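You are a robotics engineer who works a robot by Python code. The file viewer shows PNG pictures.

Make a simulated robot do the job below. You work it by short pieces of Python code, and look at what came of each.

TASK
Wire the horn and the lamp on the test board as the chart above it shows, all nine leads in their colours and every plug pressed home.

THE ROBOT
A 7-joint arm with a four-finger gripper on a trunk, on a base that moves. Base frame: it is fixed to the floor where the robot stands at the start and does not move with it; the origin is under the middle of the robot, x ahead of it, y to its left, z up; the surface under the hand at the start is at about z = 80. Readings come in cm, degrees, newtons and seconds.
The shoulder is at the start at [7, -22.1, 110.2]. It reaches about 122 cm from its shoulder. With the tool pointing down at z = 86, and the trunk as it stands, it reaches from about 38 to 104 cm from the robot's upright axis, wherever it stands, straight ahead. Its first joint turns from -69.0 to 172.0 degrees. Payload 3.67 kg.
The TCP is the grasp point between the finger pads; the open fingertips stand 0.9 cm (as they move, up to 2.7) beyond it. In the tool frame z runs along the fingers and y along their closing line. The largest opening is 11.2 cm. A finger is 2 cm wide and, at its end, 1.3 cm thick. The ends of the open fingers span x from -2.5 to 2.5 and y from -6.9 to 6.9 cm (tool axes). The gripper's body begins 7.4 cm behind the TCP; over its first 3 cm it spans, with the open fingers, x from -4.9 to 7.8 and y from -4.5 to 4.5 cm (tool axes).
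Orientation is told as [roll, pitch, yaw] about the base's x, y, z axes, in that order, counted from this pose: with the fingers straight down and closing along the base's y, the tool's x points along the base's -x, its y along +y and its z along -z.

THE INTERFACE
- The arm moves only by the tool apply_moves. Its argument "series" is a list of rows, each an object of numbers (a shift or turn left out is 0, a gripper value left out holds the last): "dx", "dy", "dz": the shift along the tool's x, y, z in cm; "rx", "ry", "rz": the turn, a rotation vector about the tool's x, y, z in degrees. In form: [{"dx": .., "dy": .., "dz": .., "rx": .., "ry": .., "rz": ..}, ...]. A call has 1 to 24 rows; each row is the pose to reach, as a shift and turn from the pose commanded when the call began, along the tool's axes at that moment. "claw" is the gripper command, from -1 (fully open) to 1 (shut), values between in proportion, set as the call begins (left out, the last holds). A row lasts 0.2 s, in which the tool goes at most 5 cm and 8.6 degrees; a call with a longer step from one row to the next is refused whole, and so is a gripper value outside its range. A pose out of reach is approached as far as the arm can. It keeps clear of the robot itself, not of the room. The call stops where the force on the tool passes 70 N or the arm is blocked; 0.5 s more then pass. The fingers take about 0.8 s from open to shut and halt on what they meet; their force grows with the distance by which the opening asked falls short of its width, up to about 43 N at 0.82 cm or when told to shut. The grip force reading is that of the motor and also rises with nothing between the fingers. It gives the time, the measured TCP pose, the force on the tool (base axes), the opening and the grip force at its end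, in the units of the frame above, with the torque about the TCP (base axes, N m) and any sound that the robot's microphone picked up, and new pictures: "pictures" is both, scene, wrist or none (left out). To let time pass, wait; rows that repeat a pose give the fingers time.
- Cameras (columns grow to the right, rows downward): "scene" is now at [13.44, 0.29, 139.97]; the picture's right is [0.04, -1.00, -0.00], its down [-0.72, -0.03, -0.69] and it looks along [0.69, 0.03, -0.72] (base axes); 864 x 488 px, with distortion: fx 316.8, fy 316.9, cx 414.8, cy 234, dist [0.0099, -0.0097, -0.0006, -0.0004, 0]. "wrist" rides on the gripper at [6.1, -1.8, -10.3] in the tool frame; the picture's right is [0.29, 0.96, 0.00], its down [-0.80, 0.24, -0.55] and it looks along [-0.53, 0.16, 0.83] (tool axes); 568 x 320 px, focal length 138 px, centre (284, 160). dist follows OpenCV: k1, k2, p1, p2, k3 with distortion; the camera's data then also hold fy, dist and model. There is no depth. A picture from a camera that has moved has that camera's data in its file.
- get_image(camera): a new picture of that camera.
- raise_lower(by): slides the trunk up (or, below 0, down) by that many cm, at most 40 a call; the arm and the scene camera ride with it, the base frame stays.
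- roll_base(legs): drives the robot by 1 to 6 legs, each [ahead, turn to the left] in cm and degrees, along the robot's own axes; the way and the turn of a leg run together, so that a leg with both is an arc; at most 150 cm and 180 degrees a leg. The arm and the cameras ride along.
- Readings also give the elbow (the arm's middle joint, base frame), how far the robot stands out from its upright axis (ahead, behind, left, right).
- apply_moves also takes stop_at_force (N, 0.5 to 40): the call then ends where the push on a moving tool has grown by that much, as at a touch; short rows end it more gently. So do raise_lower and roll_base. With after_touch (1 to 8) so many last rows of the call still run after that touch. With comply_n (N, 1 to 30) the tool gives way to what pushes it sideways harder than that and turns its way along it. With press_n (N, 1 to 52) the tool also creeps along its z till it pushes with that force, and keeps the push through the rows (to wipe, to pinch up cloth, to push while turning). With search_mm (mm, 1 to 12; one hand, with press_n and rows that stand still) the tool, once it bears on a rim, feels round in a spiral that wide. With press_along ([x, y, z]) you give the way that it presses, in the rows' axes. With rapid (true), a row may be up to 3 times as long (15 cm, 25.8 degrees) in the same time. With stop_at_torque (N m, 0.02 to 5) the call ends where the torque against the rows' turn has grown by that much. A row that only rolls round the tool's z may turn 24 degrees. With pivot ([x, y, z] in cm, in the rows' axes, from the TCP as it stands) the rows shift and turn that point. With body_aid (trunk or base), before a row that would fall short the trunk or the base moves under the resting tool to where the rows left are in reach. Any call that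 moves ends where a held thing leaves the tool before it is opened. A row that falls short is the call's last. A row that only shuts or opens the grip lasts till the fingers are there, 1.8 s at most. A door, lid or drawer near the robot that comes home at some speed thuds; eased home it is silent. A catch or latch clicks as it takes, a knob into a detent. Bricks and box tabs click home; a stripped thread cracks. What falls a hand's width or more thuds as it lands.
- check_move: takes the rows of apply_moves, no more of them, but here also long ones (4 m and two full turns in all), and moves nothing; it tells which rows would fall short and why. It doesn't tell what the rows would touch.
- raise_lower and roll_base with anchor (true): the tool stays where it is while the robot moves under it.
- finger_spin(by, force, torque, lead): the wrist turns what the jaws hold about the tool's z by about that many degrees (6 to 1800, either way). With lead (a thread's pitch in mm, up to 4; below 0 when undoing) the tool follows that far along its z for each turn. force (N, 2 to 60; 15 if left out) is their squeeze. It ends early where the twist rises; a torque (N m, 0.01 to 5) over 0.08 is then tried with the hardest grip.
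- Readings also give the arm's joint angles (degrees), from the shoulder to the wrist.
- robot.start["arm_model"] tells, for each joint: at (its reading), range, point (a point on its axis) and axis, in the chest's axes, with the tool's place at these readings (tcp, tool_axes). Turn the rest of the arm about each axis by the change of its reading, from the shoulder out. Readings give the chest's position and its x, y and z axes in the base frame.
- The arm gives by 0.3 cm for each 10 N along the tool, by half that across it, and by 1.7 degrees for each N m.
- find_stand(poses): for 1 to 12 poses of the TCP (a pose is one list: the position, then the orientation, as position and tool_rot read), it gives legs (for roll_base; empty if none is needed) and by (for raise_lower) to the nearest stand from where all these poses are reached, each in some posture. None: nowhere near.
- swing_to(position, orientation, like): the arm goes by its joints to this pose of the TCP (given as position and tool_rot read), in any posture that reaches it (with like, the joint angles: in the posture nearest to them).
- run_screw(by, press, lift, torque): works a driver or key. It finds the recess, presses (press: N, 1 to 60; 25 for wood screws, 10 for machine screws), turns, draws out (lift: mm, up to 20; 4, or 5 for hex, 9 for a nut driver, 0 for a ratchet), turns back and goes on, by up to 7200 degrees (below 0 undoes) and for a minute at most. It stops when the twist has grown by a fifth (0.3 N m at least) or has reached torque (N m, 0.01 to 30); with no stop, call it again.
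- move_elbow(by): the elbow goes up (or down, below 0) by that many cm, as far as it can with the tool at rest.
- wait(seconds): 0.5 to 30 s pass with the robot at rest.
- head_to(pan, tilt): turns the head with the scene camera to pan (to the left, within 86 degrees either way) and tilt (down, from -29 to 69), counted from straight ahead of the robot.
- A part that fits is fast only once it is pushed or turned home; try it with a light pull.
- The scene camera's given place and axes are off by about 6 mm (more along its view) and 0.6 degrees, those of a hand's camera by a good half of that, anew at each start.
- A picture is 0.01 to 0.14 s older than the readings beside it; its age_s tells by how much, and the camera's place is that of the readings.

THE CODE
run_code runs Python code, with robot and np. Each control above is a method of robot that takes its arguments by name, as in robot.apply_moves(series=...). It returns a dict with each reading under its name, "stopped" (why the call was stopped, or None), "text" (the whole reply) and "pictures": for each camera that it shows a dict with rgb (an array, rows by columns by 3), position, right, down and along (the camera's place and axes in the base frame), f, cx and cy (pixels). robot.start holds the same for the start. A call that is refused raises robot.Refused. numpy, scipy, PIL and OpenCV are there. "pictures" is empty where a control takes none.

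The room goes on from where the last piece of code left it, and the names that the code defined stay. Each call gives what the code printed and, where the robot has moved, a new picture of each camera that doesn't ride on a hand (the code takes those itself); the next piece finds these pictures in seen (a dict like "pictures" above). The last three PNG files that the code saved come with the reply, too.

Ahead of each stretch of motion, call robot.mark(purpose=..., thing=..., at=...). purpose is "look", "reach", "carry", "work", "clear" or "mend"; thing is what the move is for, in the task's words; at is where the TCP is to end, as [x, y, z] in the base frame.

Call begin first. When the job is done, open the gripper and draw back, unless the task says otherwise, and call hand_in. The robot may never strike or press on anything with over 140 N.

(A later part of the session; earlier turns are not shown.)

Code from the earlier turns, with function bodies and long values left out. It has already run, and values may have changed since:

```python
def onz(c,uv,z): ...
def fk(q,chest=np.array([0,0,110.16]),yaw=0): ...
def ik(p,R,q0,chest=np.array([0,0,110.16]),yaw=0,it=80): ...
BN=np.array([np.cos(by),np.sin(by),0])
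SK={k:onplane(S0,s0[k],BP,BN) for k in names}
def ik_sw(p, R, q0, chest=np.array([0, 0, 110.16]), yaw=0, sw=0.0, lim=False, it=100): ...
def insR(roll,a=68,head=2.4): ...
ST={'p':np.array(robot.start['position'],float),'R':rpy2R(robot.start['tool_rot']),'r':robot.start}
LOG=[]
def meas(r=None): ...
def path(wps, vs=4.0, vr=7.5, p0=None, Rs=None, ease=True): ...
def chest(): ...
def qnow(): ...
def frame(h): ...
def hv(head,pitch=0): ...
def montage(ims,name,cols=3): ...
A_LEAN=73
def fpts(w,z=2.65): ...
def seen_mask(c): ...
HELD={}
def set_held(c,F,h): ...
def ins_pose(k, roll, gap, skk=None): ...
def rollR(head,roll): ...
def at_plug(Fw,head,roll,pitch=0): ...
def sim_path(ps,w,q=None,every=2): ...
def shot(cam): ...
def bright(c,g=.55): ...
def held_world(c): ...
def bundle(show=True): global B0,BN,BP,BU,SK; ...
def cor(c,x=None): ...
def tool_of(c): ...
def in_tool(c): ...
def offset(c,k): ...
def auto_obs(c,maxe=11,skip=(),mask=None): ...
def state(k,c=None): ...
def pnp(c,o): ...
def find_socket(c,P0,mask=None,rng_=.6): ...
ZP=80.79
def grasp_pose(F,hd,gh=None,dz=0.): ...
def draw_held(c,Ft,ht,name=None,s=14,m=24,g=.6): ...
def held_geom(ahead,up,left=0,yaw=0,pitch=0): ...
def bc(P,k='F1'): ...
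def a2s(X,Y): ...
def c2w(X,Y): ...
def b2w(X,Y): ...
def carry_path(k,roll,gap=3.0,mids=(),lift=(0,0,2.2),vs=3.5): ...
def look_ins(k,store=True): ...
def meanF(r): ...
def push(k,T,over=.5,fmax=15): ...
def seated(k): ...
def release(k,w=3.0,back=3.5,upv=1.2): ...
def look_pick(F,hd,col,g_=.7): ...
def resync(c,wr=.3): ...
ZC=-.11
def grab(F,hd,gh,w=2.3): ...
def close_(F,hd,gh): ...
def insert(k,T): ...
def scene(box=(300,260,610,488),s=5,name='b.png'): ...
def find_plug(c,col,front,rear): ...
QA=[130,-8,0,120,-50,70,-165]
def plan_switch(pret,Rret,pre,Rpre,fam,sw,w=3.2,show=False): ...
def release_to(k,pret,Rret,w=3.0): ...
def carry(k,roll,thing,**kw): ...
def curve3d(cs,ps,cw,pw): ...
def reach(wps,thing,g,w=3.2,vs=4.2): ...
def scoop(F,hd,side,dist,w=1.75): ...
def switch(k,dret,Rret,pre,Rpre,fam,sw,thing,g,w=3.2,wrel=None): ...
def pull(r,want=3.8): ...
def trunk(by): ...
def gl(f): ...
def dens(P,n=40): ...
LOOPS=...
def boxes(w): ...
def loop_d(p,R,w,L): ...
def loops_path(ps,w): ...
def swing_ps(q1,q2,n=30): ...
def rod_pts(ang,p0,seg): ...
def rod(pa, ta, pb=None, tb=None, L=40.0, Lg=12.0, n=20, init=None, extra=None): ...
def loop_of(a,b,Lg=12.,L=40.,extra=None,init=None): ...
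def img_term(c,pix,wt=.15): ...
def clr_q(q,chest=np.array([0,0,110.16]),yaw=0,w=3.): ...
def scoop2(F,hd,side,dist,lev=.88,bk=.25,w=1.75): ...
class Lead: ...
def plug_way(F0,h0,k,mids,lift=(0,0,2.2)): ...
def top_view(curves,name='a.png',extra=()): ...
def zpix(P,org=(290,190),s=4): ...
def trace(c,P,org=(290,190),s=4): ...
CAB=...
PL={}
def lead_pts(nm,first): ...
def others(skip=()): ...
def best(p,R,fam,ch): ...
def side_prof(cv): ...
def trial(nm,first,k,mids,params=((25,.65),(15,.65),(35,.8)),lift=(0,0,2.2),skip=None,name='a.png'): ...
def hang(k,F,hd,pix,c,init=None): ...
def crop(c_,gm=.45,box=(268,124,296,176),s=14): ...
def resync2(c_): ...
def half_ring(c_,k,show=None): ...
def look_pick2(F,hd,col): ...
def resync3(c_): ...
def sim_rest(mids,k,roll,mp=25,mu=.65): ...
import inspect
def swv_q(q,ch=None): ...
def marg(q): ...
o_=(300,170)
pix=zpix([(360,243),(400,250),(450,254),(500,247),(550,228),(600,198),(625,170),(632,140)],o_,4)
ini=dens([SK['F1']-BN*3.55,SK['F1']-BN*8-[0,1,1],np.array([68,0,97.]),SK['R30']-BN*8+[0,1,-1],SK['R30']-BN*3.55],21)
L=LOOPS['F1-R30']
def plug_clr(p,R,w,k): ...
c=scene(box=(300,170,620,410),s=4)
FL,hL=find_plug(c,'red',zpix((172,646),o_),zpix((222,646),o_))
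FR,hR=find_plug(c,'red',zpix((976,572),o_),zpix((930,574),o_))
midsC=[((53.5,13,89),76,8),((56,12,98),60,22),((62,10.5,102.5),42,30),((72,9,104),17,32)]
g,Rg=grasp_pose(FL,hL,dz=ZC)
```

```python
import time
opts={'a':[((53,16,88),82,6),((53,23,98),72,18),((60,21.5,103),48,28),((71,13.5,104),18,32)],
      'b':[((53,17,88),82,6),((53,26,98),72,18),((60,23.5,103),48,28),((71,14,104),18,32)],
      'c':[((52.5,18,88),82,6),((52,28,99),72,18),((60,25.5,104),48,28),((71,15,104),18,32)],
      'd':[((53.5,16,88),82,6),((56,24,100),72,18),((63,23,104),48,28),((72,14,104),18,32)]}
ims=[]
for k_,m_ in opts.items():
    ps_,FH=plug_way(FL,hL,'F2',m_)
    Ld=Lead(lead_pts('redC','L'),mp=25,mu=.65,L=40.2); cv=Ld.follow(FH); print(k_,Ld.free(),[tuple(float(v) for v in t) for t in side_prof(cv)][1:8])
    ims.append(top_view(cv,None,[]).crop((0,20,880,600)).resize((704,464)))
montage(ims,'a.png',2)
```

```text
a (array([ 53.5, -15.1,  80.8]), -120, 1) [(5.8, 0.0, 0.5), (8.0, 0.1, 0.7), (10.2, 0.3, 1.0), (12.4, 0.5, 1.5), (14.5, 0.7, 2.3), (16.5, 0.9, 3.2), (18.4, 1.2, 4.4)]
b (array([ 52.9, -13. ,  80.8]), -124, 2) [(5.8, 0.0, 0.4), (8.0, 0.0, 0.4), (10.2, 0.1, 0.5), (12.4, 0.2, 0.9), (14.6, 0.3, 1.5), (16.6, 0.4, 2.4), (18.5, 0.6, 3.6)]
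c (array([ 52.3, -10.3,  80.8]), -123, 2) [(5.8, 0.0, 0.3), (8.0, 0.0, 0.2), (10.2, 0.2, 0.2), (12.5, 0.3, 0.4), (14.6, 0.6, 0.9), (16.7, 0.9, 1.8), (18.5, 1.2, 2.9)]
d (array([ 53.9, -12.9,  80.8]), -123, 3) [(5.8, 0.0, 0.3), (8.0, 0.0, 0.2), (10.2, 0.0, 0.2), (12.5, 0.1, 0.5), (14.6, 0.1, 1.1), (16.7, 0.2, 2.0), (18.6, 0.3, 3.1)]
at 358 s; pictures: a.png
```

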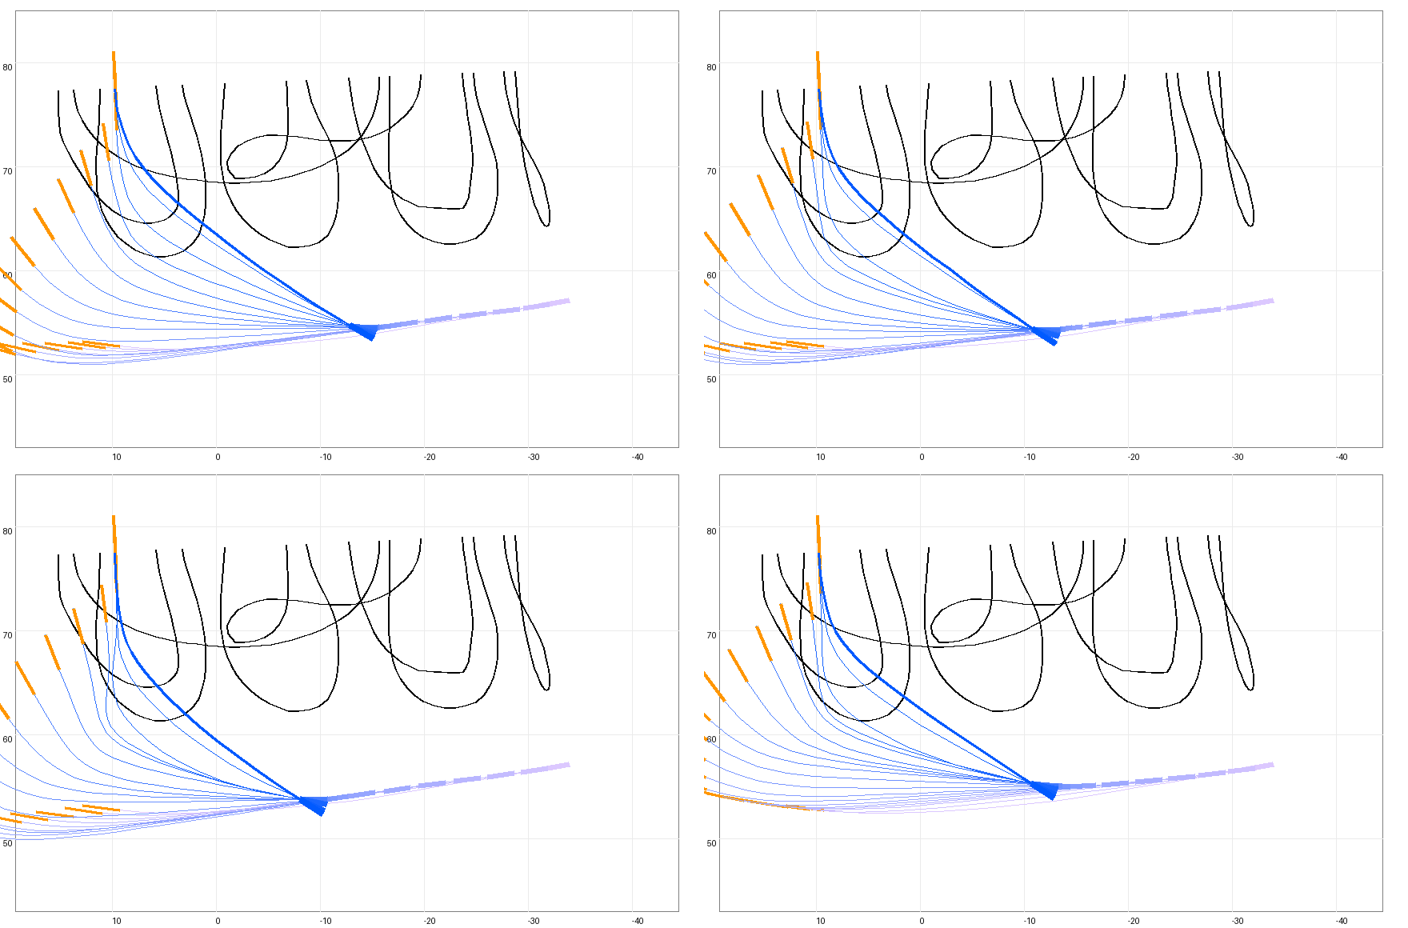

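```python
opts={'a':[((57.5,-34,88),-80,0),((59,-31,98),-62,-4),((64,-20,103),-38,-8),((72,-6.5,104),-12,-12)],
      'b':[((58,-35,88),-82,0),((61,-36,99),-68,-4),((65,-24,104),-40,-8),((72,-7,104),-12,-12)],
      'c':[((58,-35,89),-82,0),((62,-36,103),-68,-4),((67,-26,107),-40,-8),((73,-8,104.5),-12,-12)],
      'd':[((58,-34,89),-82,0),((64,-33,104),-66,-4),((70,-24,108),-38,-8),((74,-8,104.5),-12,-12)]}
ims=[]
for k_,m_ in opts.items():
    ps_,FH=plug_way(FR,hR,'BIN',m_)
    Ld=Lead(lead_pts('redC','R'),mp=25,mu=.65,L=40.2); cv=Ld.follow(FH); print(k_,Ld.free(),[tuple(float(v) for v in t) for t in side_prof(cv)][1:8])
    ims.append(top_view(cv,None,[]).crop((0,20,880,600)).resize((704,464)))
montage(ims,'a.png',2)
```

```text
a (array([51.5, 10. , 80.8]), 118, 2) [(5.8, -0.0, 0.3), (8.0, -0.1, 0.2), (10.2, -0.4, 0.2), (12.4, -1.0, 0.4), (14.4, -1.7, 0.8), (16.3, -2.6, 1.6), (17.9, -3.6, 2.8)]
b (array([52.4,  4.4, 80.8]), 114, 2) [(5.8, -0.0, 0.3), (8.0, -0.2, 0.2), (10.2, -0.7, 0.2), (12.2, -1.5, 0.4), (14.1, -2.7, 0.8), (15.6, -4.0, 1.7), (16.8, -5.5, 3.0)]
c (array([53. ,  1.6, 80.8]), 114, 2) [(5.8, -0.0, 0.3), (8.0, -0.3, 0.2), (10.2, -0.8, 0.2), (12.2, -1.8, 0.4), (13.9, -3.0, 0.9), (15.3, -4.6, 1.8), (16.2, -6.2, 3.1)]
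d (array([53.7,  3.5, 80.8]), 109, 2) [(5.8, -0.0, 0.3), (8.0, -0.3, 0.2), (10.2, -0.8, 0.2), (12.2, -1.7, 0.4), (14.0, -2.9, 0.9), (15.4, -4.4, 1.8), (16.3, -6.0, 3.1)]
at 358 s; pictures: a.png
```

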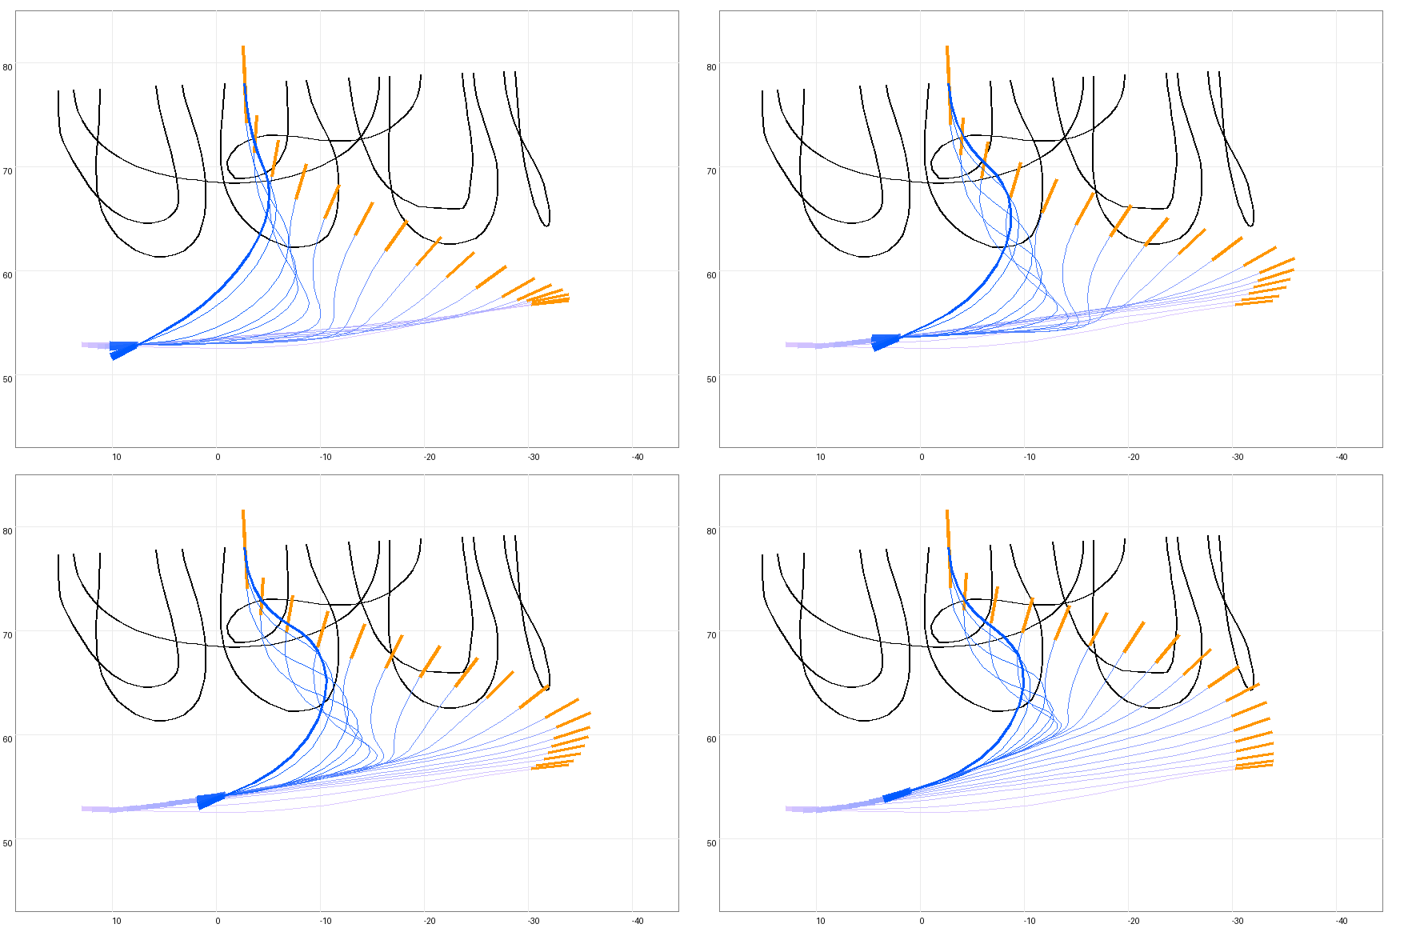

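```python
import linecache,re
ks=sorted([k for k in linecache.cache if str(k).startswith('code')],key=lambda s:int(re.sub(r'\D','',s) or 0))
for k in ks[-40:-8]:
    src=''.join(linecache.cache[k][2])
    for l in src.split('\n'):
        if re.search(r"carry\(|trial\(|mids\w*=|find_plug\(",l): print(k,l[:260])
for k in ks:
    src=''.join(linecache.cache[k][2])
    if 'class Lead' in src: last=src
print(last[:3500])
print({k:(v[0].round(1),round(v[1])) for k,v in PL.items() if k.startswith('redB') or k.startswith('grn')})
```

```text
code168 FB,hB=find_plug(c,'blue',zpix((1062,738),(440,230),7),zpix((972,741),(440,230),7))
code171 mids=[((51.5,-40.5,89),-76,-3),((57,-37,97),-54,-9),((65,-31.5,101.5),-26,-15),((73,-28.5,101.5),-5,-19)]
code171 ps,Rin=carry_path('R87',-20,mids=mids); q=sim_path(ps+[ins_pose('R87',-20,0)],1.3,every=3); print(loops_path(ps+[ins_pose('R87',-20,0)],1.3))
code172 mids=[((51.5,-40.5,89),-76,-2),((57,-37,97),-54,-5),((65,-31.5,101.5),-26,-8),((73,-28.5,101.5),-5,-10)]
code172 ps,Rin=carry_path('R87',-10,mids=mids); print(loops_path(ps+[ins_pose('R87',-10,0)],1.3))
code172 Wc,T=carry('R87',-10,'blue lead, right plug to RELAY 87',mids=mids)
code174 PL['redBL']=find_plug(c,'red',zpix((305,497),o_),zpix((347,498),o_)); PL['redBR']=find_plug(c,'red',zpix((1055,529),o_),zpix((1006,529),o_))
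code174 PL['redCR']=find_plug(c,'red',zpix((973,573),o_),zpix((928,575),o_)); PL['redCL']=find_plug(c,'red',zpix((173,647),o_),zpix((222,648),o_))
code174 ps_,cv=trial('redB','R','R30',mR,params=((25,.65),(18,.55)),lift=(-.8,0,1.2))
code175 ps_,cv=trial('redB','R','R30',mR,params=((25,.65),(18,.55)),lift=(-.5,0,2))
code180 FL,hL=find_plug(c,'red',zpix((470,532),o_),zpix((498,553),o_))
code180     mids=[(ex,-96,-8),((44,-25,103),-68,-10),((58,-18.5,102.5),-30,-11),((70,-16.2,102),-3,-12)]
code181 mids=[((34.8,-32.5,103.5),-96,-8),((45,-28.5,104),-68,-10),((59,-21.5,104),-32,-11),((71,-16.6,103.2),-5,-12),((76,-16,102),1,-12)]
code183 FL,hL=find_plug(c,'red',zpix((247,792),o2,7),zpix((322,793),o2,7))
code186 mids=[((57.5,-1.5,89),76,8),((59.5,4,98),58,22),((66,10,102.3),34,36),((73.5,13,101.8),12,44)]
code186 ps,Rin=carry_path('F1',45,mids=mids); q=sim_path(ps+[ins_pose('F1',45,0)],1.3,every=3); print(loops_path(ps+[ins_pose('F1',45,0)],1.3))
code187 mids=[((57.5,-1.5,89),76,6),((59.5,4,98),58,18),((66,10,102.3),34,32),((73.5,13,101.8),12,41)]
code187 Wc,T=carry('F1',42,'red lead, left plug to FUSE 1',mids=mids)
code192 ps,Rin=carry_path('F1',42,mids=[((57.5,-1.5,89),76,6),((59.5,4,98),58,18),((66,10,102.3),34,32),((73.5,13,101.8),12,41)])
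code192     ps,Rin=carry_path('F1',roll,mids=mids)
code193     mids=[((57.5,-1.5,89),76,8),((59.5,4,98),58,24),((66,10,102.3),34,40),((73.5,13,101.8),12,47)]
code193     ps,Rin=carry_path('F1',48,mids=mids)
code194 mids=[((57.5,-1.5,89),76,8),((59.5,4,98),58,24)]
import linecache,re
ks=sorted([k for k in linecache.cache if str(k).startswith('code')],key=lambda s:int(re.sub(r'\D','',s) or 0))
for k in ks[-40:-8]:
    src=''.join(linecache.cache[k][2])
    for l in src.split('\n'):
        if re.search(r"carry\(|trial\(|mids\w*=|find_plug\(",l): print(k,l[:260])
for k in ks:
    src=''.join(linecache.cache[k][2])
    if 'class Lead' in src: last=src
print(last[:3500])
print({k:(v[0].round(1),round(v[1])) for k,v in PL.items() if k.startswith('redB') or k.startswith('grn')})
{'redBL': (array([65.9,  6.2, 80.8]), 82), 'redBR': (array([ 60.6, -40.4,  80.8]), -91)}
at 358 s; pictures: none, as the robot has not moved
```

```python
F0=onz(cor(c),zpix((470,532),o_),ZP); B_=onz(cor(c),zpix((498,553),o_),ZP); h0=np.degrees(np.arctan2(*(F0-B_)[1::-1])); print('before',F0.round(1),round(h0))
F1_=onz(cor(c),zpix((247,792),(380,200),7),ZP); B_=onz(cor(c),zpix((322,793),(380,200),7),ZP); print('after',F1_.round(1),round(np.degrees(np.arctan2(*(F1_-B_)[1::-1]))))
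r0=[r for r in LOG if abs(r['time']-322.7)<.05][0]; p0_,R0_=meas(r0); Fh,hh=p0_+R0_@HELD['F'],R0_@HELD['h']
ini=[Fh-3.55*hh,Fh-8*hh+[1,0,-1.5],(46,-17,88),(52,-11,81.5),F0-3.55*hv(h0),F0]
m_=[((34.8,-32.5,103.5),-96,-8),((45,-28.5,104),-68,-10),((59,-21.5,104),-32,-11),((71,-16.6,103.2),-5,-12),((76,-16,102),1,-12)]
P=rod(Fh-3.55*hh,-hh,F0-3.55*hv(h0),hv(h0),L=40.2,Lg=9.5,init=dens(ini[:-1],21))
ps=path([at_plug(*m) for m in m_]+[ins_pose('R30',-12,gp) for gp in (3,0)],vs=3.2,p0=p0_,Rs=R0_)
for mp,mu in ((25,.65),(35,.9),(45,1.)):
    Ld=Lead(np.vstack([P,F0]),mp=mp,mu=mu,L=40.2); Ld.step(Fh-3.55*hh,-hh); cv=Ld.follow([(p+R@HELD['F'],R@HELD['h']) for p,R in ps]); print(mp,mu,Ld.free())
top_view(cv,'a.png',[])
# pick feasibility maps
def pick_eval(F,hd,fam,skip=()):
    g,Rg=grasp_pose(np.array([F[0],F[1],ZP]),hd,dz=ZC); b=best(g,Rg,fam,chest())
    d={k:loop_d(g,Rg,2.2,L) for k,L in LOOPS.items() if k not in skip}; k=min(d,key=d.get)
    return (None if b is None else (round(b[0]),int(b[1]))),k,round(d[k],1)
for F in ((52,10),(53,3),(55,3),(50,5)):
    print('A',F,[(hd,)+pick_eval(F,hd,'A') for hd in (95,105,112,120)])
for F in ((53,-13),(52,-8),(49,-10),(55,-4)):
    print('B',F,[(hd,)+pick_eval(F,hd,'B') for hd in (-95,-105,-112,-120)])
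```

```text
before [61.9 -4.1 80.8] 38
after [58.2 -3.4 80.8] 86
25 0.65 (array([57.8, -4.1, 80.8]), 93, 2)
35 0.9 (array([59. , -3.6, 80.8]), 84, 2)
45 1.0 (array([59.7, -3.5, 80.8]), 77, 2)
A (52, 10) [(95, (18, 7), 'L--E1', np.float64(4.7)), (105, (23, 7), 'E2-R85', np.float64(1.5)), (112, (26, 7), 'E2-R85', np.float64(1.5)), (120, (27, 2), 'SOUT-L+', np.float64(0.9))]
A (53, 3) [(95, (20, 7), 'L--E1', np.float64(3.8)), (105, (24, 7), 'E2-R85', np.float64(1.4)), (112, (26, 7), 'E2-R85', np.float64(0.0)), (120, (28, 7), 'E2-R85', np.float64(0.0))]
A (55, 3) [(95, (22, 7), 'L--E1', np.float64(1.9)), (105, (26, 7), 'E2-R85', np.float64(0.0)), (112, (28, 7), 'E2-R85', np.float64(0.0)), (120, (30, 7), 'E2-R85', np.float64(0.0))]
A (50, 5) [(95, (16, 7), 'L--E1', np.float64(6.6)), (105, (21, 7), 'E2-R85', np.float64(3.8)), (112, (24, 7), 'E2-R85', np.float64(0.0)), (120, (26, 7), 'E2-R85', np.float64(0.0))]
B (53, -13) [(-95, (11, 2), 'SOUT-L+', np.float64(3.2)), (-105, (9, 6), 'SIN-F3', np.float64(1.8)), (-112, (6, 6), 'SIN-F3', np.float64(0.0)), (-120, (7, 2), 'SIN-F3', np.float64(0.0))]
B (52, -8) [(-95, (7, 2), 'SOUT-L+', np.float64(3.8)), (-105, (7, 6), 'SOUT-L+', np.float64(1.7)), (-112, (4, 6), 'SOUT-L+', np.float64(1.1)), (-120, (4, 2), 'SIN-F3', np.float64(0.0))]
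B (49, -10) [(-95, (8, 7), 'SOUT-L+', np.float64(6.7)), (-105, (7, 7), 'SOUT-L+', np.float64(4.0)), (-112, (6, 7), 'SOUT-L+', np.float64(2.6)), (-120, (5, 2), 'SIN-F3', np.float64(0.5))]
B (55, -4) [(-95, (4, 2), 'SOUT-L+', np.float64(1.4)), (-105, (4, 6), 'SOUT-L+', np.float64(0.3)), (-112, (1, 6), 'SIN-F3', np.float64(0.1)), (-120, (1, 6), 'SIN-F3', np.float64(0.0))]
at 358 s; pictures: a.png
```

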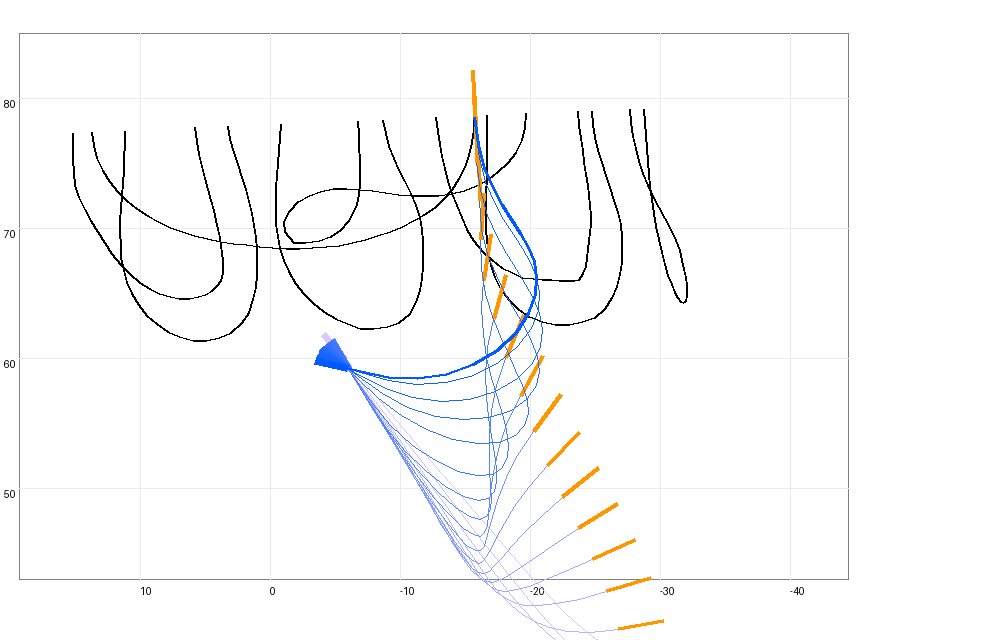

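```python
opts={'a':[((57.5,-34,88),-80,0),((59,-31,98),-62,-4),((64,-20,103),-38,-8),((72,-6.5,104),-12,-12)],
      'b':[((58,-35,88),-82,0),((61,-36,99),-68,-4),((65,-24,104),-40,-8),((72,-7,104),-12,-12)],
      'e':[((58,-35,88),-82,0),((60,-35,98),-68,-4),((62,-22,102),-40,-8),((70,-6,103.5),-10,-12)],
      'f':[((58,-34,89),-82,0),((64,-33,104),-66,-4),((70,-24,108),-38,-8),((74,-8,104.5),-12,-12)],
      'g':[((58,-34,89),-82,0),((66,-33,107),-66,-4),((70,-22,111),-38,-8),((71,-6,105),-10,-12)],
      'h':[((59,-35,89),-82,0),((69,-36,107),-66,-4),((72,-26,111),-38,-8),((72,-8,105),-10,-12)]}
ims=[]
for k_,m_ in opts.items():
    ps_,FH=plug_way(FR,hR,'BIN',m_); o=[]
    for mp,mu in ((25,.65),(35,.9),(31,.8)):
        Ld=Lead(lead_pts('redC','R'),mp=mp,mu=mu,L=40.2); cv=Ld.follow(FH); f=Ld.free(); o.append((f[0][:2].tolist(),f[1],float(pick_eval(f[0],f[1],'A')[2])))
    print(k_,o,[tuple(float(v) for v in t) for t in side_prof(cv)][3:8])
    ims.append(top_view(cv,None,[]).crop((0,20,880,600)).resize((528,348)))
montage(ims,'a.png',3)
```

```text
a [([51.5, 10.0], 118, 1.6), ([51.9, 10.5], 113, 1.8), ([51.8, 10.3], 115, 1.7)] [(10.2, -0.6, 0.2), (12.3, -1.2, 0.4), (14.4, -2.0, 0.9), (16.2, -3.0, 1.7), (17.7, -4.1, 2.9)]
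b [([52.4, 4.4], 114, 0.0), ([52.9, 4.9], 108, 0.0), ([52.7, 4.8], 110, 0.0)] [(10.2, -0.8, 0.2), (12.2, -1.7, 0.4), (14.0, -3.0, 0.9), (15.4, -4.4, 1.8), (16.5, -5.9, 3.1)]
e [([52.2, 6.3], 114, 0.0), ([52.6, 6.7], 108, 0.0), ([52.5, 6.5], 111, 0.0)] [(10.2, -0.7, 0.2), (12.2, -1.6, 0.4), (14.1, -2.7, 0.9), (15.7, -4.0, 1.8), (16.9, -5.4, 3.0)]
f [([53.7, 3.5], 109, 0.0), ([54.0, 4.3], 105, 0.1), ([53.9, 4.0], 106, 0.0)] [(10.1, -0.9, 0.2), (12.1, -1.9, 0.4), (13.9, -3.2, 1.0), (15.2, -4.7, 1.9), (16.0, -6.3, 3.2)]
g [([54.5, 1.3], 109, 0.0), ([54.9, 2.0], 102, 0.7), ([54.8, 1.7], 105, 0.0)] [(10.1, -1.0, 0.2), (12.1, -2.1, 0.4), (13.7, -3.5, 1.0), (14.8, -5.2, 2.0), (15.4, -6.8, 3.4)]
h [([55.7, -2.3], 111, 0.0), ([56.2, -1.6], 103, 0.0), ([56.0, -1.9], 106, 0.0)] [(10.1, -1.1, 0.2), (11.9, -2.4, 0.4), (13.3, -4.0, 1.1), (14.2, -5.8, 2.1), (14.4, -7.5, 3.5)]
at 358 s; pictures: a.png
```

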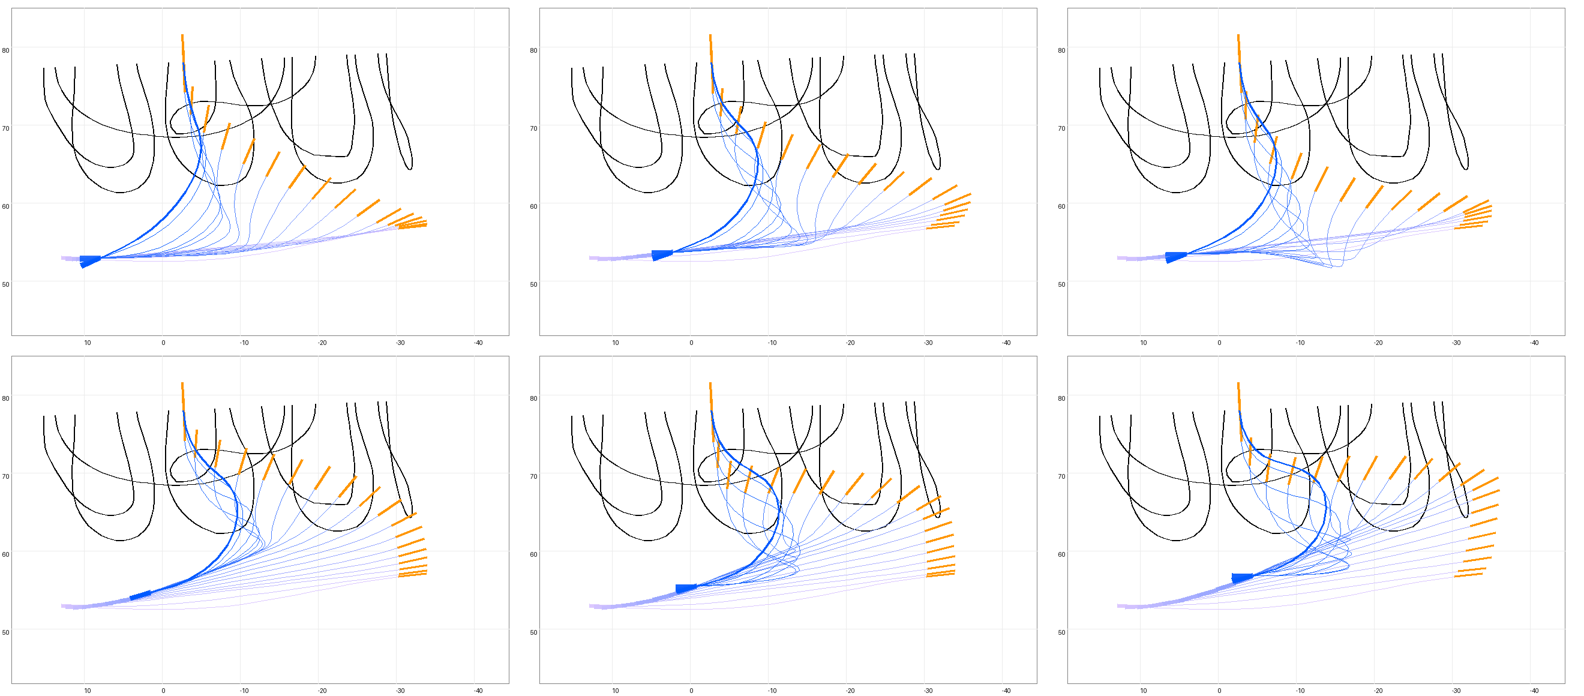

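```python
hR_=-85.; g,Rg=grasp_pose(FR,hR_,dz=ZC); print(g,best(g,Rg,'B',chest()))
for dret,Rret in (([-13,-1,4],insR(50,A_LEAN,4)),([-14,-2,5.5],insR(55,A_LEAN,0))):
  pret=ST['p']+np.array(dret)
  for pre,Rpre,sw in ((g+[-4,1,11.5],insR(0,A_LEAN,hR_+14),0),(g+[-5,1,13],insR(0,A_LEAN,hR_+18),3)):
    q2=plan_switch(pret,Rret,pre,Rpre,'B',sw,2.4); q1,_=ik(pret,Rret,qnow(),chest())
    print(loops_path(swing_ps(q1,q2),2.5))
    ps=path([(g+[-1,0,4.5],insR(0,A_LEAN,hR_+4)),(g+[0,0,1.7],Rg)],p0=pre,Rs=Rpre); sim_path(ps+[(g,Rg)],2.6,q=q2,every=9); print(loops_path(ps+[(g,Rg)],2.5))
  p0=ST['p'];R=ST['R']; ps=path([(p0-BN*2.4+R[:,0]*1.0,R),(pret,Rret)],vs=3.8); sim_path(ps,2.4,every=3); print(loops_path(ps,2.4)); print()
```

```text
[ 56.7  -30.16  83.29] (np.float64(15.81250838538827), np.int64(7))
from [ 156.   -6.   29.  117.   18.   43. -147.] to [149.  -7.  12. 121.  93.  72. 152.] True elbow [ 22. -15. 142.] clear [11.4 10.5 19.9]
  gripper sweeps [ 44.  -33.1  91.6] [ 69.6  15.  117.8]
{'SIN-F3': (np.float64(4.3), 6), 'E2-R85': (np.float64(5.0), 23), 'H--E3': (np.float64(12.1), 25), 'L--E1': (np.float64(13.2), 17), 'yel': (np.float64(2.9), 13), 'SOUT-L+': (np.float64(15.7), 17), 'H+-R87': (np.float64(7.2), 27), 'F1-R30': (np.float64(1.7), 13)}
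0 [ 53.6 -29.6  92.9] [146.  -7.  11. 119.  95.  73. 152.] True grip [ 9.5 22.5 19.5] arm [14.1 27.7 23.3] elb [ 24. -15. 141.]
4 [ 56.7 -30.2  83.3] [132.  -8.   8. 108. 103.  78. 155.] True grip [-0.1 19.4 19.4] arm [ 4.6 21.  23.3] elb [ 32. -14. 132.]
{'SIN-F3': (np.float64(8.2), 3), 'E2-R85': (np.float64(5.3), 4), 'H--E3': (np.float64(2.2), 4), 'L--E1': (np.float64(5.6), 4), 'yel': (np.float64(10.3), 4), 'SOUT-L+': (np.float64(9.0), 4), 'H+-R87': (np.float64(4.0), 3), 'F1-R30': (np.float64(9.9), 3)}
from [ 156.   -6.   29.  117.   18.   43. -147.] to [152.  -4.  14. 125.  88.  73. 152.] True elbow [ 20. -18. 144.] clear [12.8 10.8 19.9]
  gripper sweeps [ 42.2 -33.1  93. ] [ 68.9  15.  117.8]
{'SIN-F3': (np.float64(4.9), 6), 'E2-R85': (np.float64(6.8), 23), 'H--E3': (np.float64(13.8), 25), 'L--E1': (np.float64(14.5), 17), 'yel': (np.float64(4.3), 13), 'SOUT-L+': (np.float64(16.7), 9), 'H+-R87': (np.float64(8.6), 26), 'F1-R30': (np.float64(3.0), 10)}
0 [ 52.6 -29.5  94.7] [149.  -4.  13. 122.  90.  74. 152.] True grip [11.3 23.7 19.6] arm [16.  30.4 23.3] elb [ 22. -17. 143.]
5 [ 56.7 -30.2  83.3] [132.  -6.  10. 108. 101.  80. 156.] True grip [-0.1 19.4 19.4] arm [ 4.6 21.  23.3] elb [ 33. -16. 132.]
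{'SIN-F3': (np.float64(8.2), 4), 'E2-R85': (np.float64(5.3), 5), 'H--E3': (np.float64(2.2), 5), 'L--E1': (np.float64(5.6), 5), 'yel': (np.float64(10.3), 5), 'SOUT-L+': (np.float64(9.0), 5), 'H+-R87': (np.float64(4.0), 4), 'F1-R30': (np.float64(9.9), 4)}
0 [ 75.4  11.  103.4] [ 145.   -8.   25.  102.   16.   39. -148.] True grip [19.1  2.4 53.8] arm [22.3 19.8 23.3] elb [ 24. -14. 140.]
3 [ 65.4  10.8 106.4] [ 154.   -6.   28.  115.   18.   42. -147.] True grip [22.2 10.3 53.4] arm [25.4 29.4 23.3] elb [ 17. -15. 145.]
4 [ 64.2  10.8 106.8] [ 156.   -6.   29.  117.   18.   43. -147.] True grip [22.5 11.5 53.3] arm [25.8 30.7 23.3] elb [ 16. -15. 146.]
{'SIN-F3': (np.float64(1.3), 0), 'E2-R85': (np.float64(25.2), 0), 'H--E3': (np.float64(28.1), 0), 'L--E1': (np.float64(17.4), 0), 'yel': (np.float64(9.0), 0), 'SOUT-L+': (np.float64(13.5), 0), 'H+-R87': (np.float64(31.8), 0), 'F1-R30': (np.float64(0.0), 0)}

from [ 157.   -6.   30.  118.   23.   45. -145.] to [149.  -7.  12. 121.  93.  72. 152.] True elbow [ 22. -15. 142.] clear [11.4 11.3 19.9]
  gripper sweeps [ 44.  -33.1  91.6] [ 68.7  13.8 118.7]
{'SIN-F3': (np.float64(5.9), 6), 'E2-R85': (np.float64(5.4), 23), 'H--E3': (np.float64(12.4), 25), 'L--E1': (np.float64(13.9), 17), 'yel': (np.float64(4.0), 12), 'SOUT-L+': (np.float64(16.4), 17), 'H+-R87': (np.float64(7.4), 27), 'F1-R30': (np.float64(2.8), 13)}
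0 [ 53.6 -29.6  92.9] [146.  -7.  11. 119.  95.  73. 152.] True grip [ 9.5 22.5 19.5] arm [14.1 27.7 23.3] elb [ 24. -15. 141.]
4 [ 56.7 -30.2  83.3] [132.  -8.   8. 108. 103.  78. 155.] True grip [-0.1 19.4 19.4] arm [ 4.6 21.  23.3] elb [ 32. -14. 132.]
{'SIN-F3': (np.float64(8.2), 3), 'E2-R85': (np.float64(5.3), 4), 'H--E3': (np.float64(2.2), 4), 'L--E1': (np.float64(5.6), 4), 'yel': (np.float64(10.3), 4), 'SOUT-L+': (np.float64(9.0), 4), 'H+-R87': (np.float64(4.0), 3), 'F1-R30': (np.float64(9.9), 3)}
from [ 157.   -6.   30.  118.   23.   45. -145.] to [152.  -4.  14. 125.  88.  73. 152.] True elbow [ 20. -18. 144.] clear [12.9 11.6 19.9]
  gripper sweeps [ 42.2 -33.1  93.1] [ 67.9  13.8 118.7]
{'SIN-F3': (np.float64(6.5), 6), 'E2-R85': (np.float64(7.2), 23), 'H--E3': (np.float64(14.0), 25), 'L--E1': (np.float64(15.2), 17), 'yel': (np.float64(5.3), 12), 'SOUT-L+': (np.float64(17.8), 16), 'H+-R87': (np.float64(8.8), 26), 'F1-R30': (np.float64(4.1), 13)}
0 [ 52.6 -29.5  94.7] [149.  -4.  13. 122.  90.  74. 152.] True grip [11.3 23.7 19.6] arm [16.  30.4 23.3] elb [ 22. -17. 143.]
5 [ 56.7 -30.2  83.3] [132.  -6.  10. 108. 101.  80. 156.] True grip [-0.1 19.4 19.4] arm [ 4.6 21.  23.3] elb [ 33. -16. 132.]
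{'SIN-F3': (np.float64(8.2), 4), 'E2-R85': (np.float64(5.3), 5), 'H--E3': (np.float64(2.2), 5), 'L--E1': (np.float64(5.6), 5), 'yel': (np.float64(10.3), 5), 'SOUT-L+': (np.float64(9.0), 5), 'H+-R87': (np.float64(4.0), 4), 'F1-R30': (np.float64(9.9), 4)}
0 [ 75.6  11.1 103.3] [ 144.   -8.   25.  102.   16.   39. -148.] True grip [19.   2.1 53.9] arm [22.2 19.6 23.3] elb [ 24. -14. 140.]
3 [ 66.6   9.9 106.7] [ 154.   -6.   28.  114.   21.   44. -146.] True grip [22.4  9.1 52.5] arm [25.4 28.6 23.3] elb [ 18. -15. 145.]
5 [ 63.2   9.8 108.3] [ 157.   -6.   30.  118.   23.   45. -145.] True grip [24.  12.4 52.4] arm [26.8 32.1 23.3] elb [ 15. -15. 146.]
{'SIN-F3': (np.float64(1.2), 0), 'E2-R85': (np.float64(25.2), 0), 'H--E3': (np.float64(28.1), 0), 'L--E1': (np.float64(17.4), 0), 'yel': (np.float64(8.9), 0), 'SOUT-L+': (np.float64(13.4), 0), 'H+-R87': (np.float64(31.9), 0), 'F1-R30': (np.float64(0.0), 0)}
at 358 s; pictures: none, as the robot has not moved
```

```python
pre=g+[-5,1,13]; Rpre=insR(0,A_LEAN,hR_+18)
r=switch('F1',[-14,-1.5,5.5],insR(55,A_LEAN,0),pre,Rpre,'B',3,'last red lead, right plug',g,w=2.4)
if r is not None and not r['stopped']:
    r=reach([(g+[-1,0,4.5],insR(0,A_LEAN,hR_+4)),(g+[0,0,1.7],Rg)],'last red lead, right plug',g,w=2.4)
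    if r is not None and not r['stopped']:
        Wp,F2_,h2_=look_pick2(FR,hR_,'red'); c=scene(box=(300,170,620,410),s=4)
```

```text
from [ 157.   -6.   30.  118.   24.   44. -145.] to [152.  -4.  14. 125.  88.  73. 152.] True elbow [ 20. -18. 144.] clear [12.9 11.6 19.9]
  gripper sweeps [ 42.2 -33.1  93.1] [ 67.9  14.3 118.7]
t 359.7 pos [63.01, 10.27, 108.22] rot [-78.7, 33.3, 110.2] F [0.3, 0.1, -0.8] T [0.0, 0.0, -0.03] w 2.35 gf 0.1 
  q [157.4, -5.9, 29.9, 117.9, 24.1, 45.0, -145.1] elbow [14.61, -14.73, 146.07] chest [-15.03, -0.03, 100.02] stopped: None
  > joints allow a turn about the tool's z of: [360.0, -30.0]
  > stops so far: 1
  err [-0.18 -0.04 -0.1 ] [ 0.05 -0.22 -0.12]
[152.  -4.  14. 125.  88.  73. 152.] [12.9 11.8 19.9]
t 367.7 pos [51.79, -29.16, 96.14] rot [0.7, 73.1, 113.8] F [-0.2, 0.1, 0.9] T [0.0, 0.02, 0.0] w 2.35 gf 0.1 
  q [151.5, -3.7, 13.6, 124.6, 88.1, 73.8, 151.6] elbow [19.85, -18.11, 143.68] chest [-14.96, -0.05, 99.93] stopped: None
  > stops so far: 1
5 rows; clear [ 1.6 19.5 19.2] elbow y -18 -16 j7 152 155 end [134.  -6.  11. 108. 101.  81. 155.]
6 rows: every row is in reach
t 369.2 pos [56.62, -30.26, 85.0] rot [-0.7, 73.1, 94.4] F [0.4, 0.7, 0.1] T [-0.03, 0.0, 0.01] w 2.35 gf 0.0 
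  q [133.7, -5.5, 10.5, 108.1, 101.0, 80.8, 154.9] elbow [31.73, -16.2, 132.81] chest [-14.99, -0.08, 99.94] stopped: None
  > joints allow a turn about the tool's z of: [20.0, -320.0]
  > stops so far: 1
  err [-0.08 -0.1   0.01] [-0.08 -0.21  0.07]

plug [ 57.08 -33.71  80.79] -84.6 moved [ 0.06  0.14 -0.  ]
tool-cmd [ 0.04  0.11 -0.04] read-cmd [-0.08 -0.1   0.01]
at 369 s; pictures: scene, a.png, b.png
```

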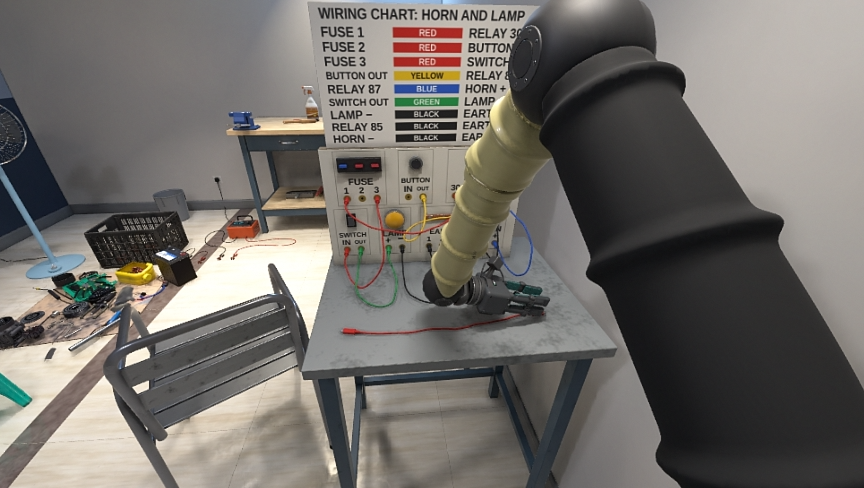

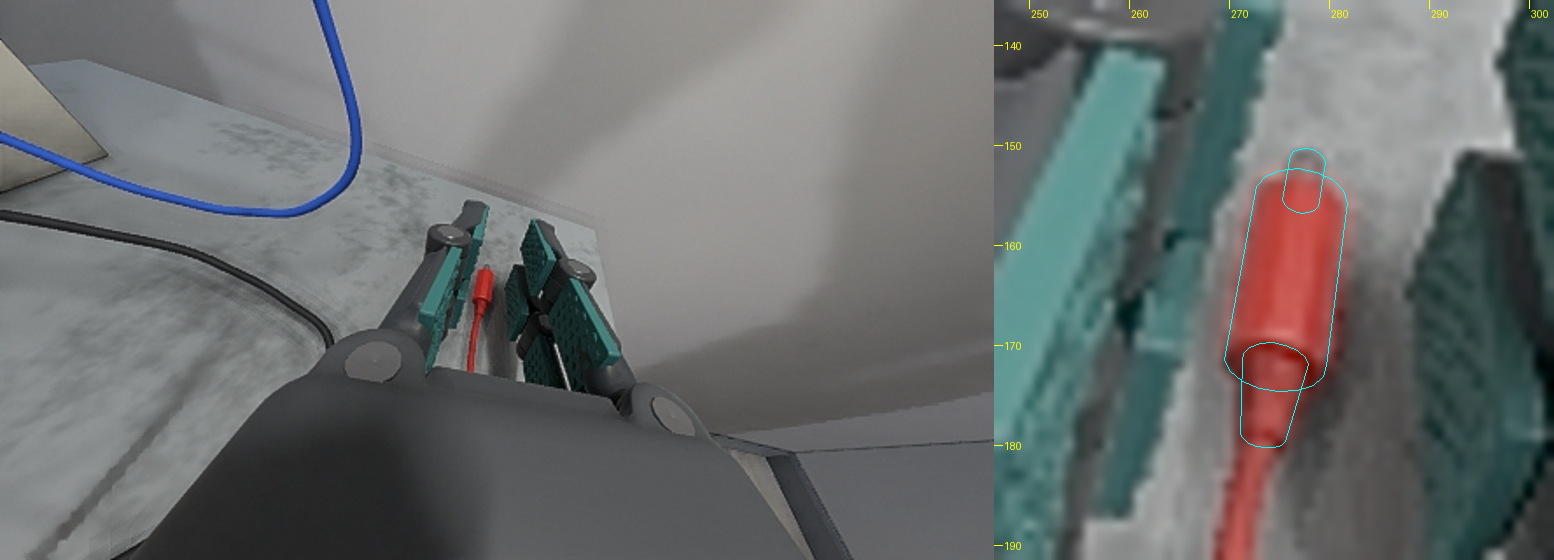

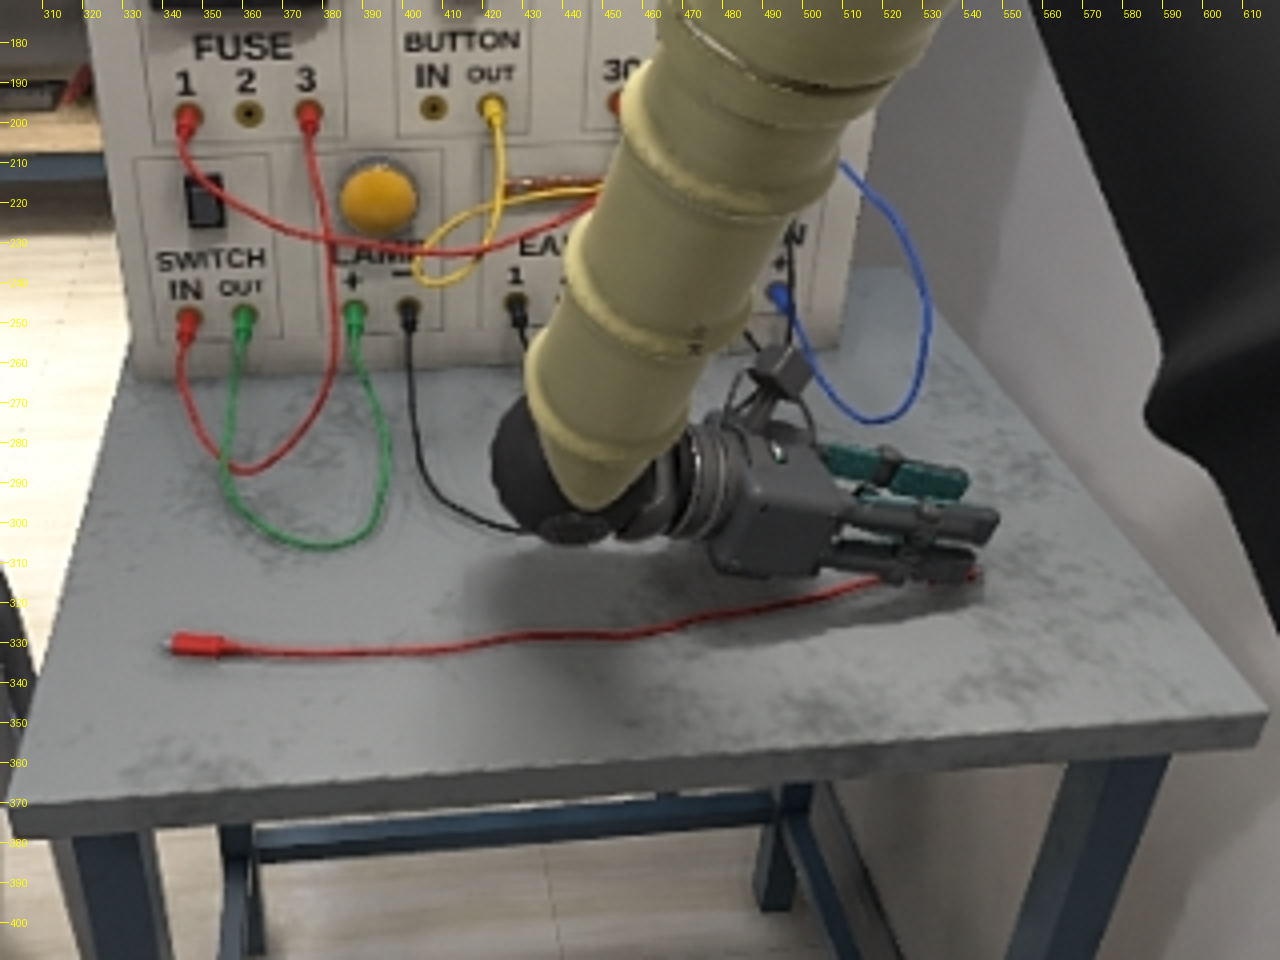

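```python
resync3(Wp); Wg=grab(F2_,h2_,h2_,w=2.0)
```

```text
t 370.7 pos [56.72, -30.09, 83.24] rot [-0.6, 73.1, 94.5] F [0.2, 0.3, 0.6] T [0.01, -0.03, 0.0] w 1.97 gf 0.0 
  q [132.0, -5.8, 10.3, 107.6, 100.7, 80.5, 156.2] elbow [32.74, -16.21, 131.68] chest [-14.96, -0.08, 99.94] stopped: None
  > joints allow a turn about the tool's z of: [10.0, -330.0]
  > stops so far: 1
  err [-0.02 -0.07 -0.05] [-0.08 -0.18 -0.3 ]
t 371.3 pos [56.63, -30.23, 83.2] rot [-0.6, 73.1, 94.5] F [0.0, 0.0, -0.4] T [-0.01, 0.02, -0.02] w 1.27 gf 43.0 
  q [132.0, -5.8, 10.3, 107.7, 100.7, 80.5, 156.3] elbow [32.74, -16.21, 131.68] chest [-14.97, -0.07, 99.94] stopped: None
  > mean force: [-0.32, 0.11, 0.33]
  > joints allow a turn about the tool's z of: [10.0, -330.0]
  > stops so far: 1
  err [-0.11 -0.21 -0.09] [-0.08 -0.18 -0.3 ]

corner [ 56.85 -32.02  80.01] tool-cmd [-0.09 -0.09 -0.16] ahead 1.70 up 0.78
at 371 s; pictures: scene, a.png
```

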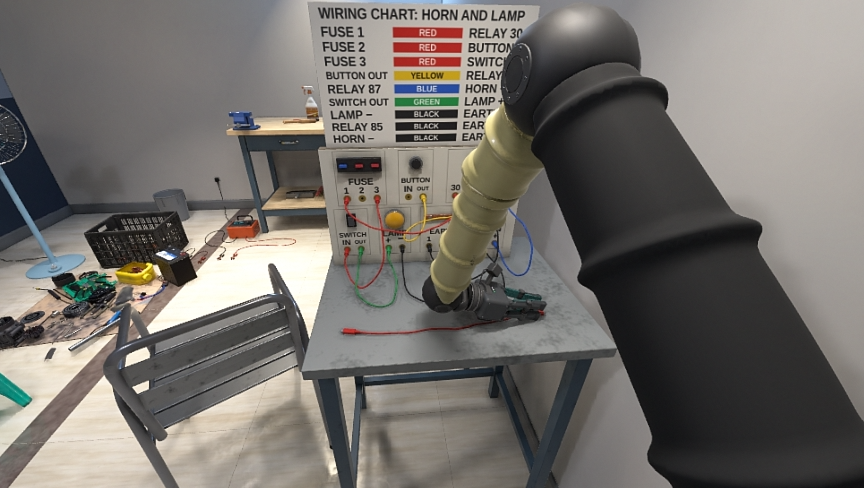

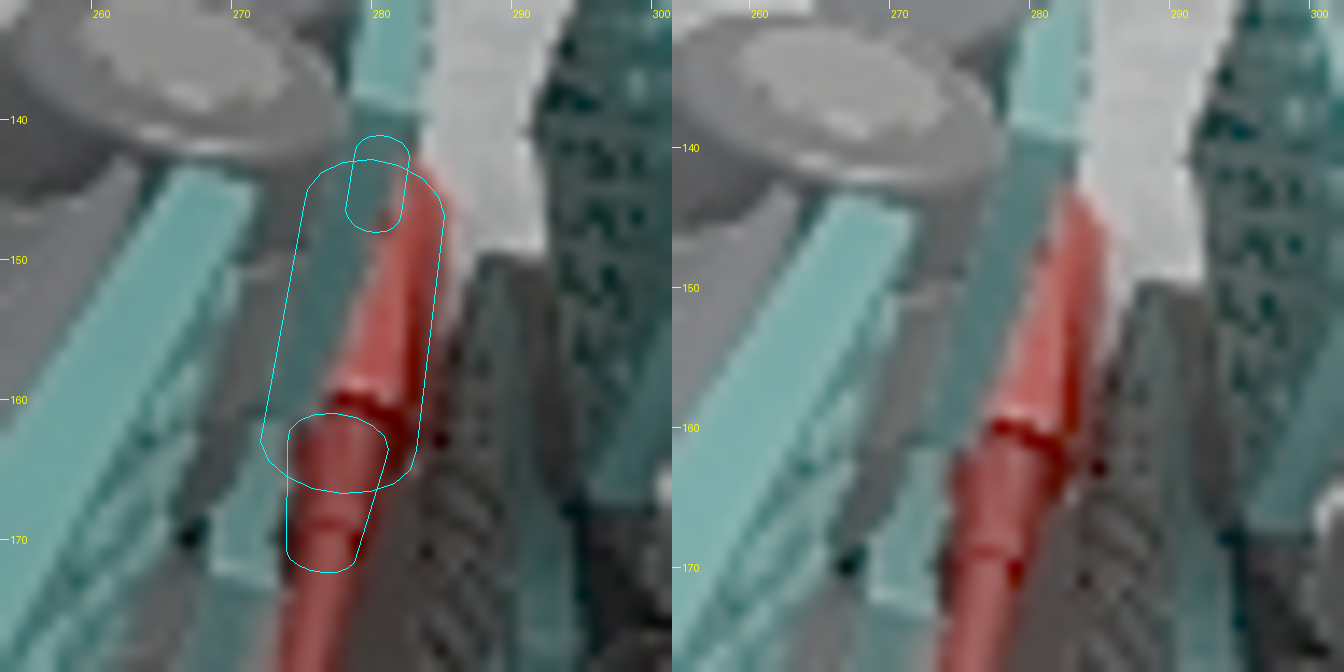

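```python
ims=[]
for a_,u_ in ((1.92,.75),(1.87,.82)):
    ims.append(draw_held(Wg,*held_geom(a_,u_,-.01)))
montage(ims,'a.png',2)
HELD['F'],HELD['h']=held_geom(1.89,.78,-.01)
midsB=[((57.5,-34,88),-80,0),((59,-31,98),-62,-4),((64,-20,103),-38,-8),((72,-6.5,104),-12,-12)]
ps,Rin=carry_path('BIN',-12,mids=midsB); q=sim_path(ps+[ins_pose('BIN',-12,0)],1.3,every=2); print(loops_path(ps+[ins_pose('BIN',-12,0)],1.3))
```

```text
0 [ 56.7 -30.   85.1] [134.  -6.  11. 108. 101.  81. 155.] True grip [ 1.8 19.5 19.5] arm [ 6.4 20.8 23.3] elb [ 32. -17. 133.]
2 [ 56.9 -30.2  91.9] [142.  -4.  12. 113.  96.  78. 150.] True grip [ 8.5 19.7 19.2] arm [13.1 23.2 23.3] elb [ 27. -17. 138.]
4 [ 57.2 -28.6  98.4] [150.  -3.  13. 117.  90.  74. 142.] True grip [14.9 19.9 20.7] arm [19.6 26.2 23.3] elb [ 21. -18. 143.]
6 [ 58.3 -24.6 102.9] [155.  -3.  17. 119.  82.  69. 136.] True grip [19.4 18.2 24.8] arm [24.1 28.5 23.3] elb [ 17. -19. 146.]
8 [ 60.6 -18.7 105.2] [157.  -3.  20. 119.  77.  64. 131.] True grip [21.6 14.9 30.9] arm [26.3 29.3 23.3] elb [ 15. -18. 146.]
10 [ 63.4 -12.6 105.9] [157.  -3.  23. 117.  69.  59. 128.] True grip [22.3 14.4 37.4] arm [27.  29.3 23.3] elb [ 15. -18. 146.]
12 [ 66.9  -6.9 106.3] [155.  -3.  25. 114.  61.  53. 126.] True grip [22.6  9.3 43.2] arm [27.4 27.6 23.3] elb [ 17. -18. 146.]
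14 [ 71.4  -3.  104.4] [150.  -0.  25. 111.  45.  46. 128.] True grip [20.7  6.1 45.8] arm [25.5 24.5 23.3] elb [ 21. -21. 143.]
16 [ 74.8  -2.4 103.6] [146.   2.  25. 107.  38.  42. 128.] True grip [19.9  3.5 45.8] arm [24.7 21.1 23.1] elb [ 24. -22. 142.]
17 [ 77.8  -2.3 103.6] [144.   1.  25. 102.  39.  40. 126.] True grip [19.9  0.5 45.9] arm [24.7 18.1 23.3] elb [ 25. -22. 140.]
{'SIN-F3': (np.float64(3.9), 17), 'E2-R85': (np.float64(5.3), 0), 'H--E3': (np.float64(3.2), 0), 'L--E1': (np.float64(6.8), 0), 'yel': (np.float64(1.3), 17), 'SOUT-L+': (np.float64(10.6), 0), 'H+-R87': (np.float64(4.5), 0), 'F1-R30': (np.float64(2.8), 17)}
at 371 s; pictures: a.png
```

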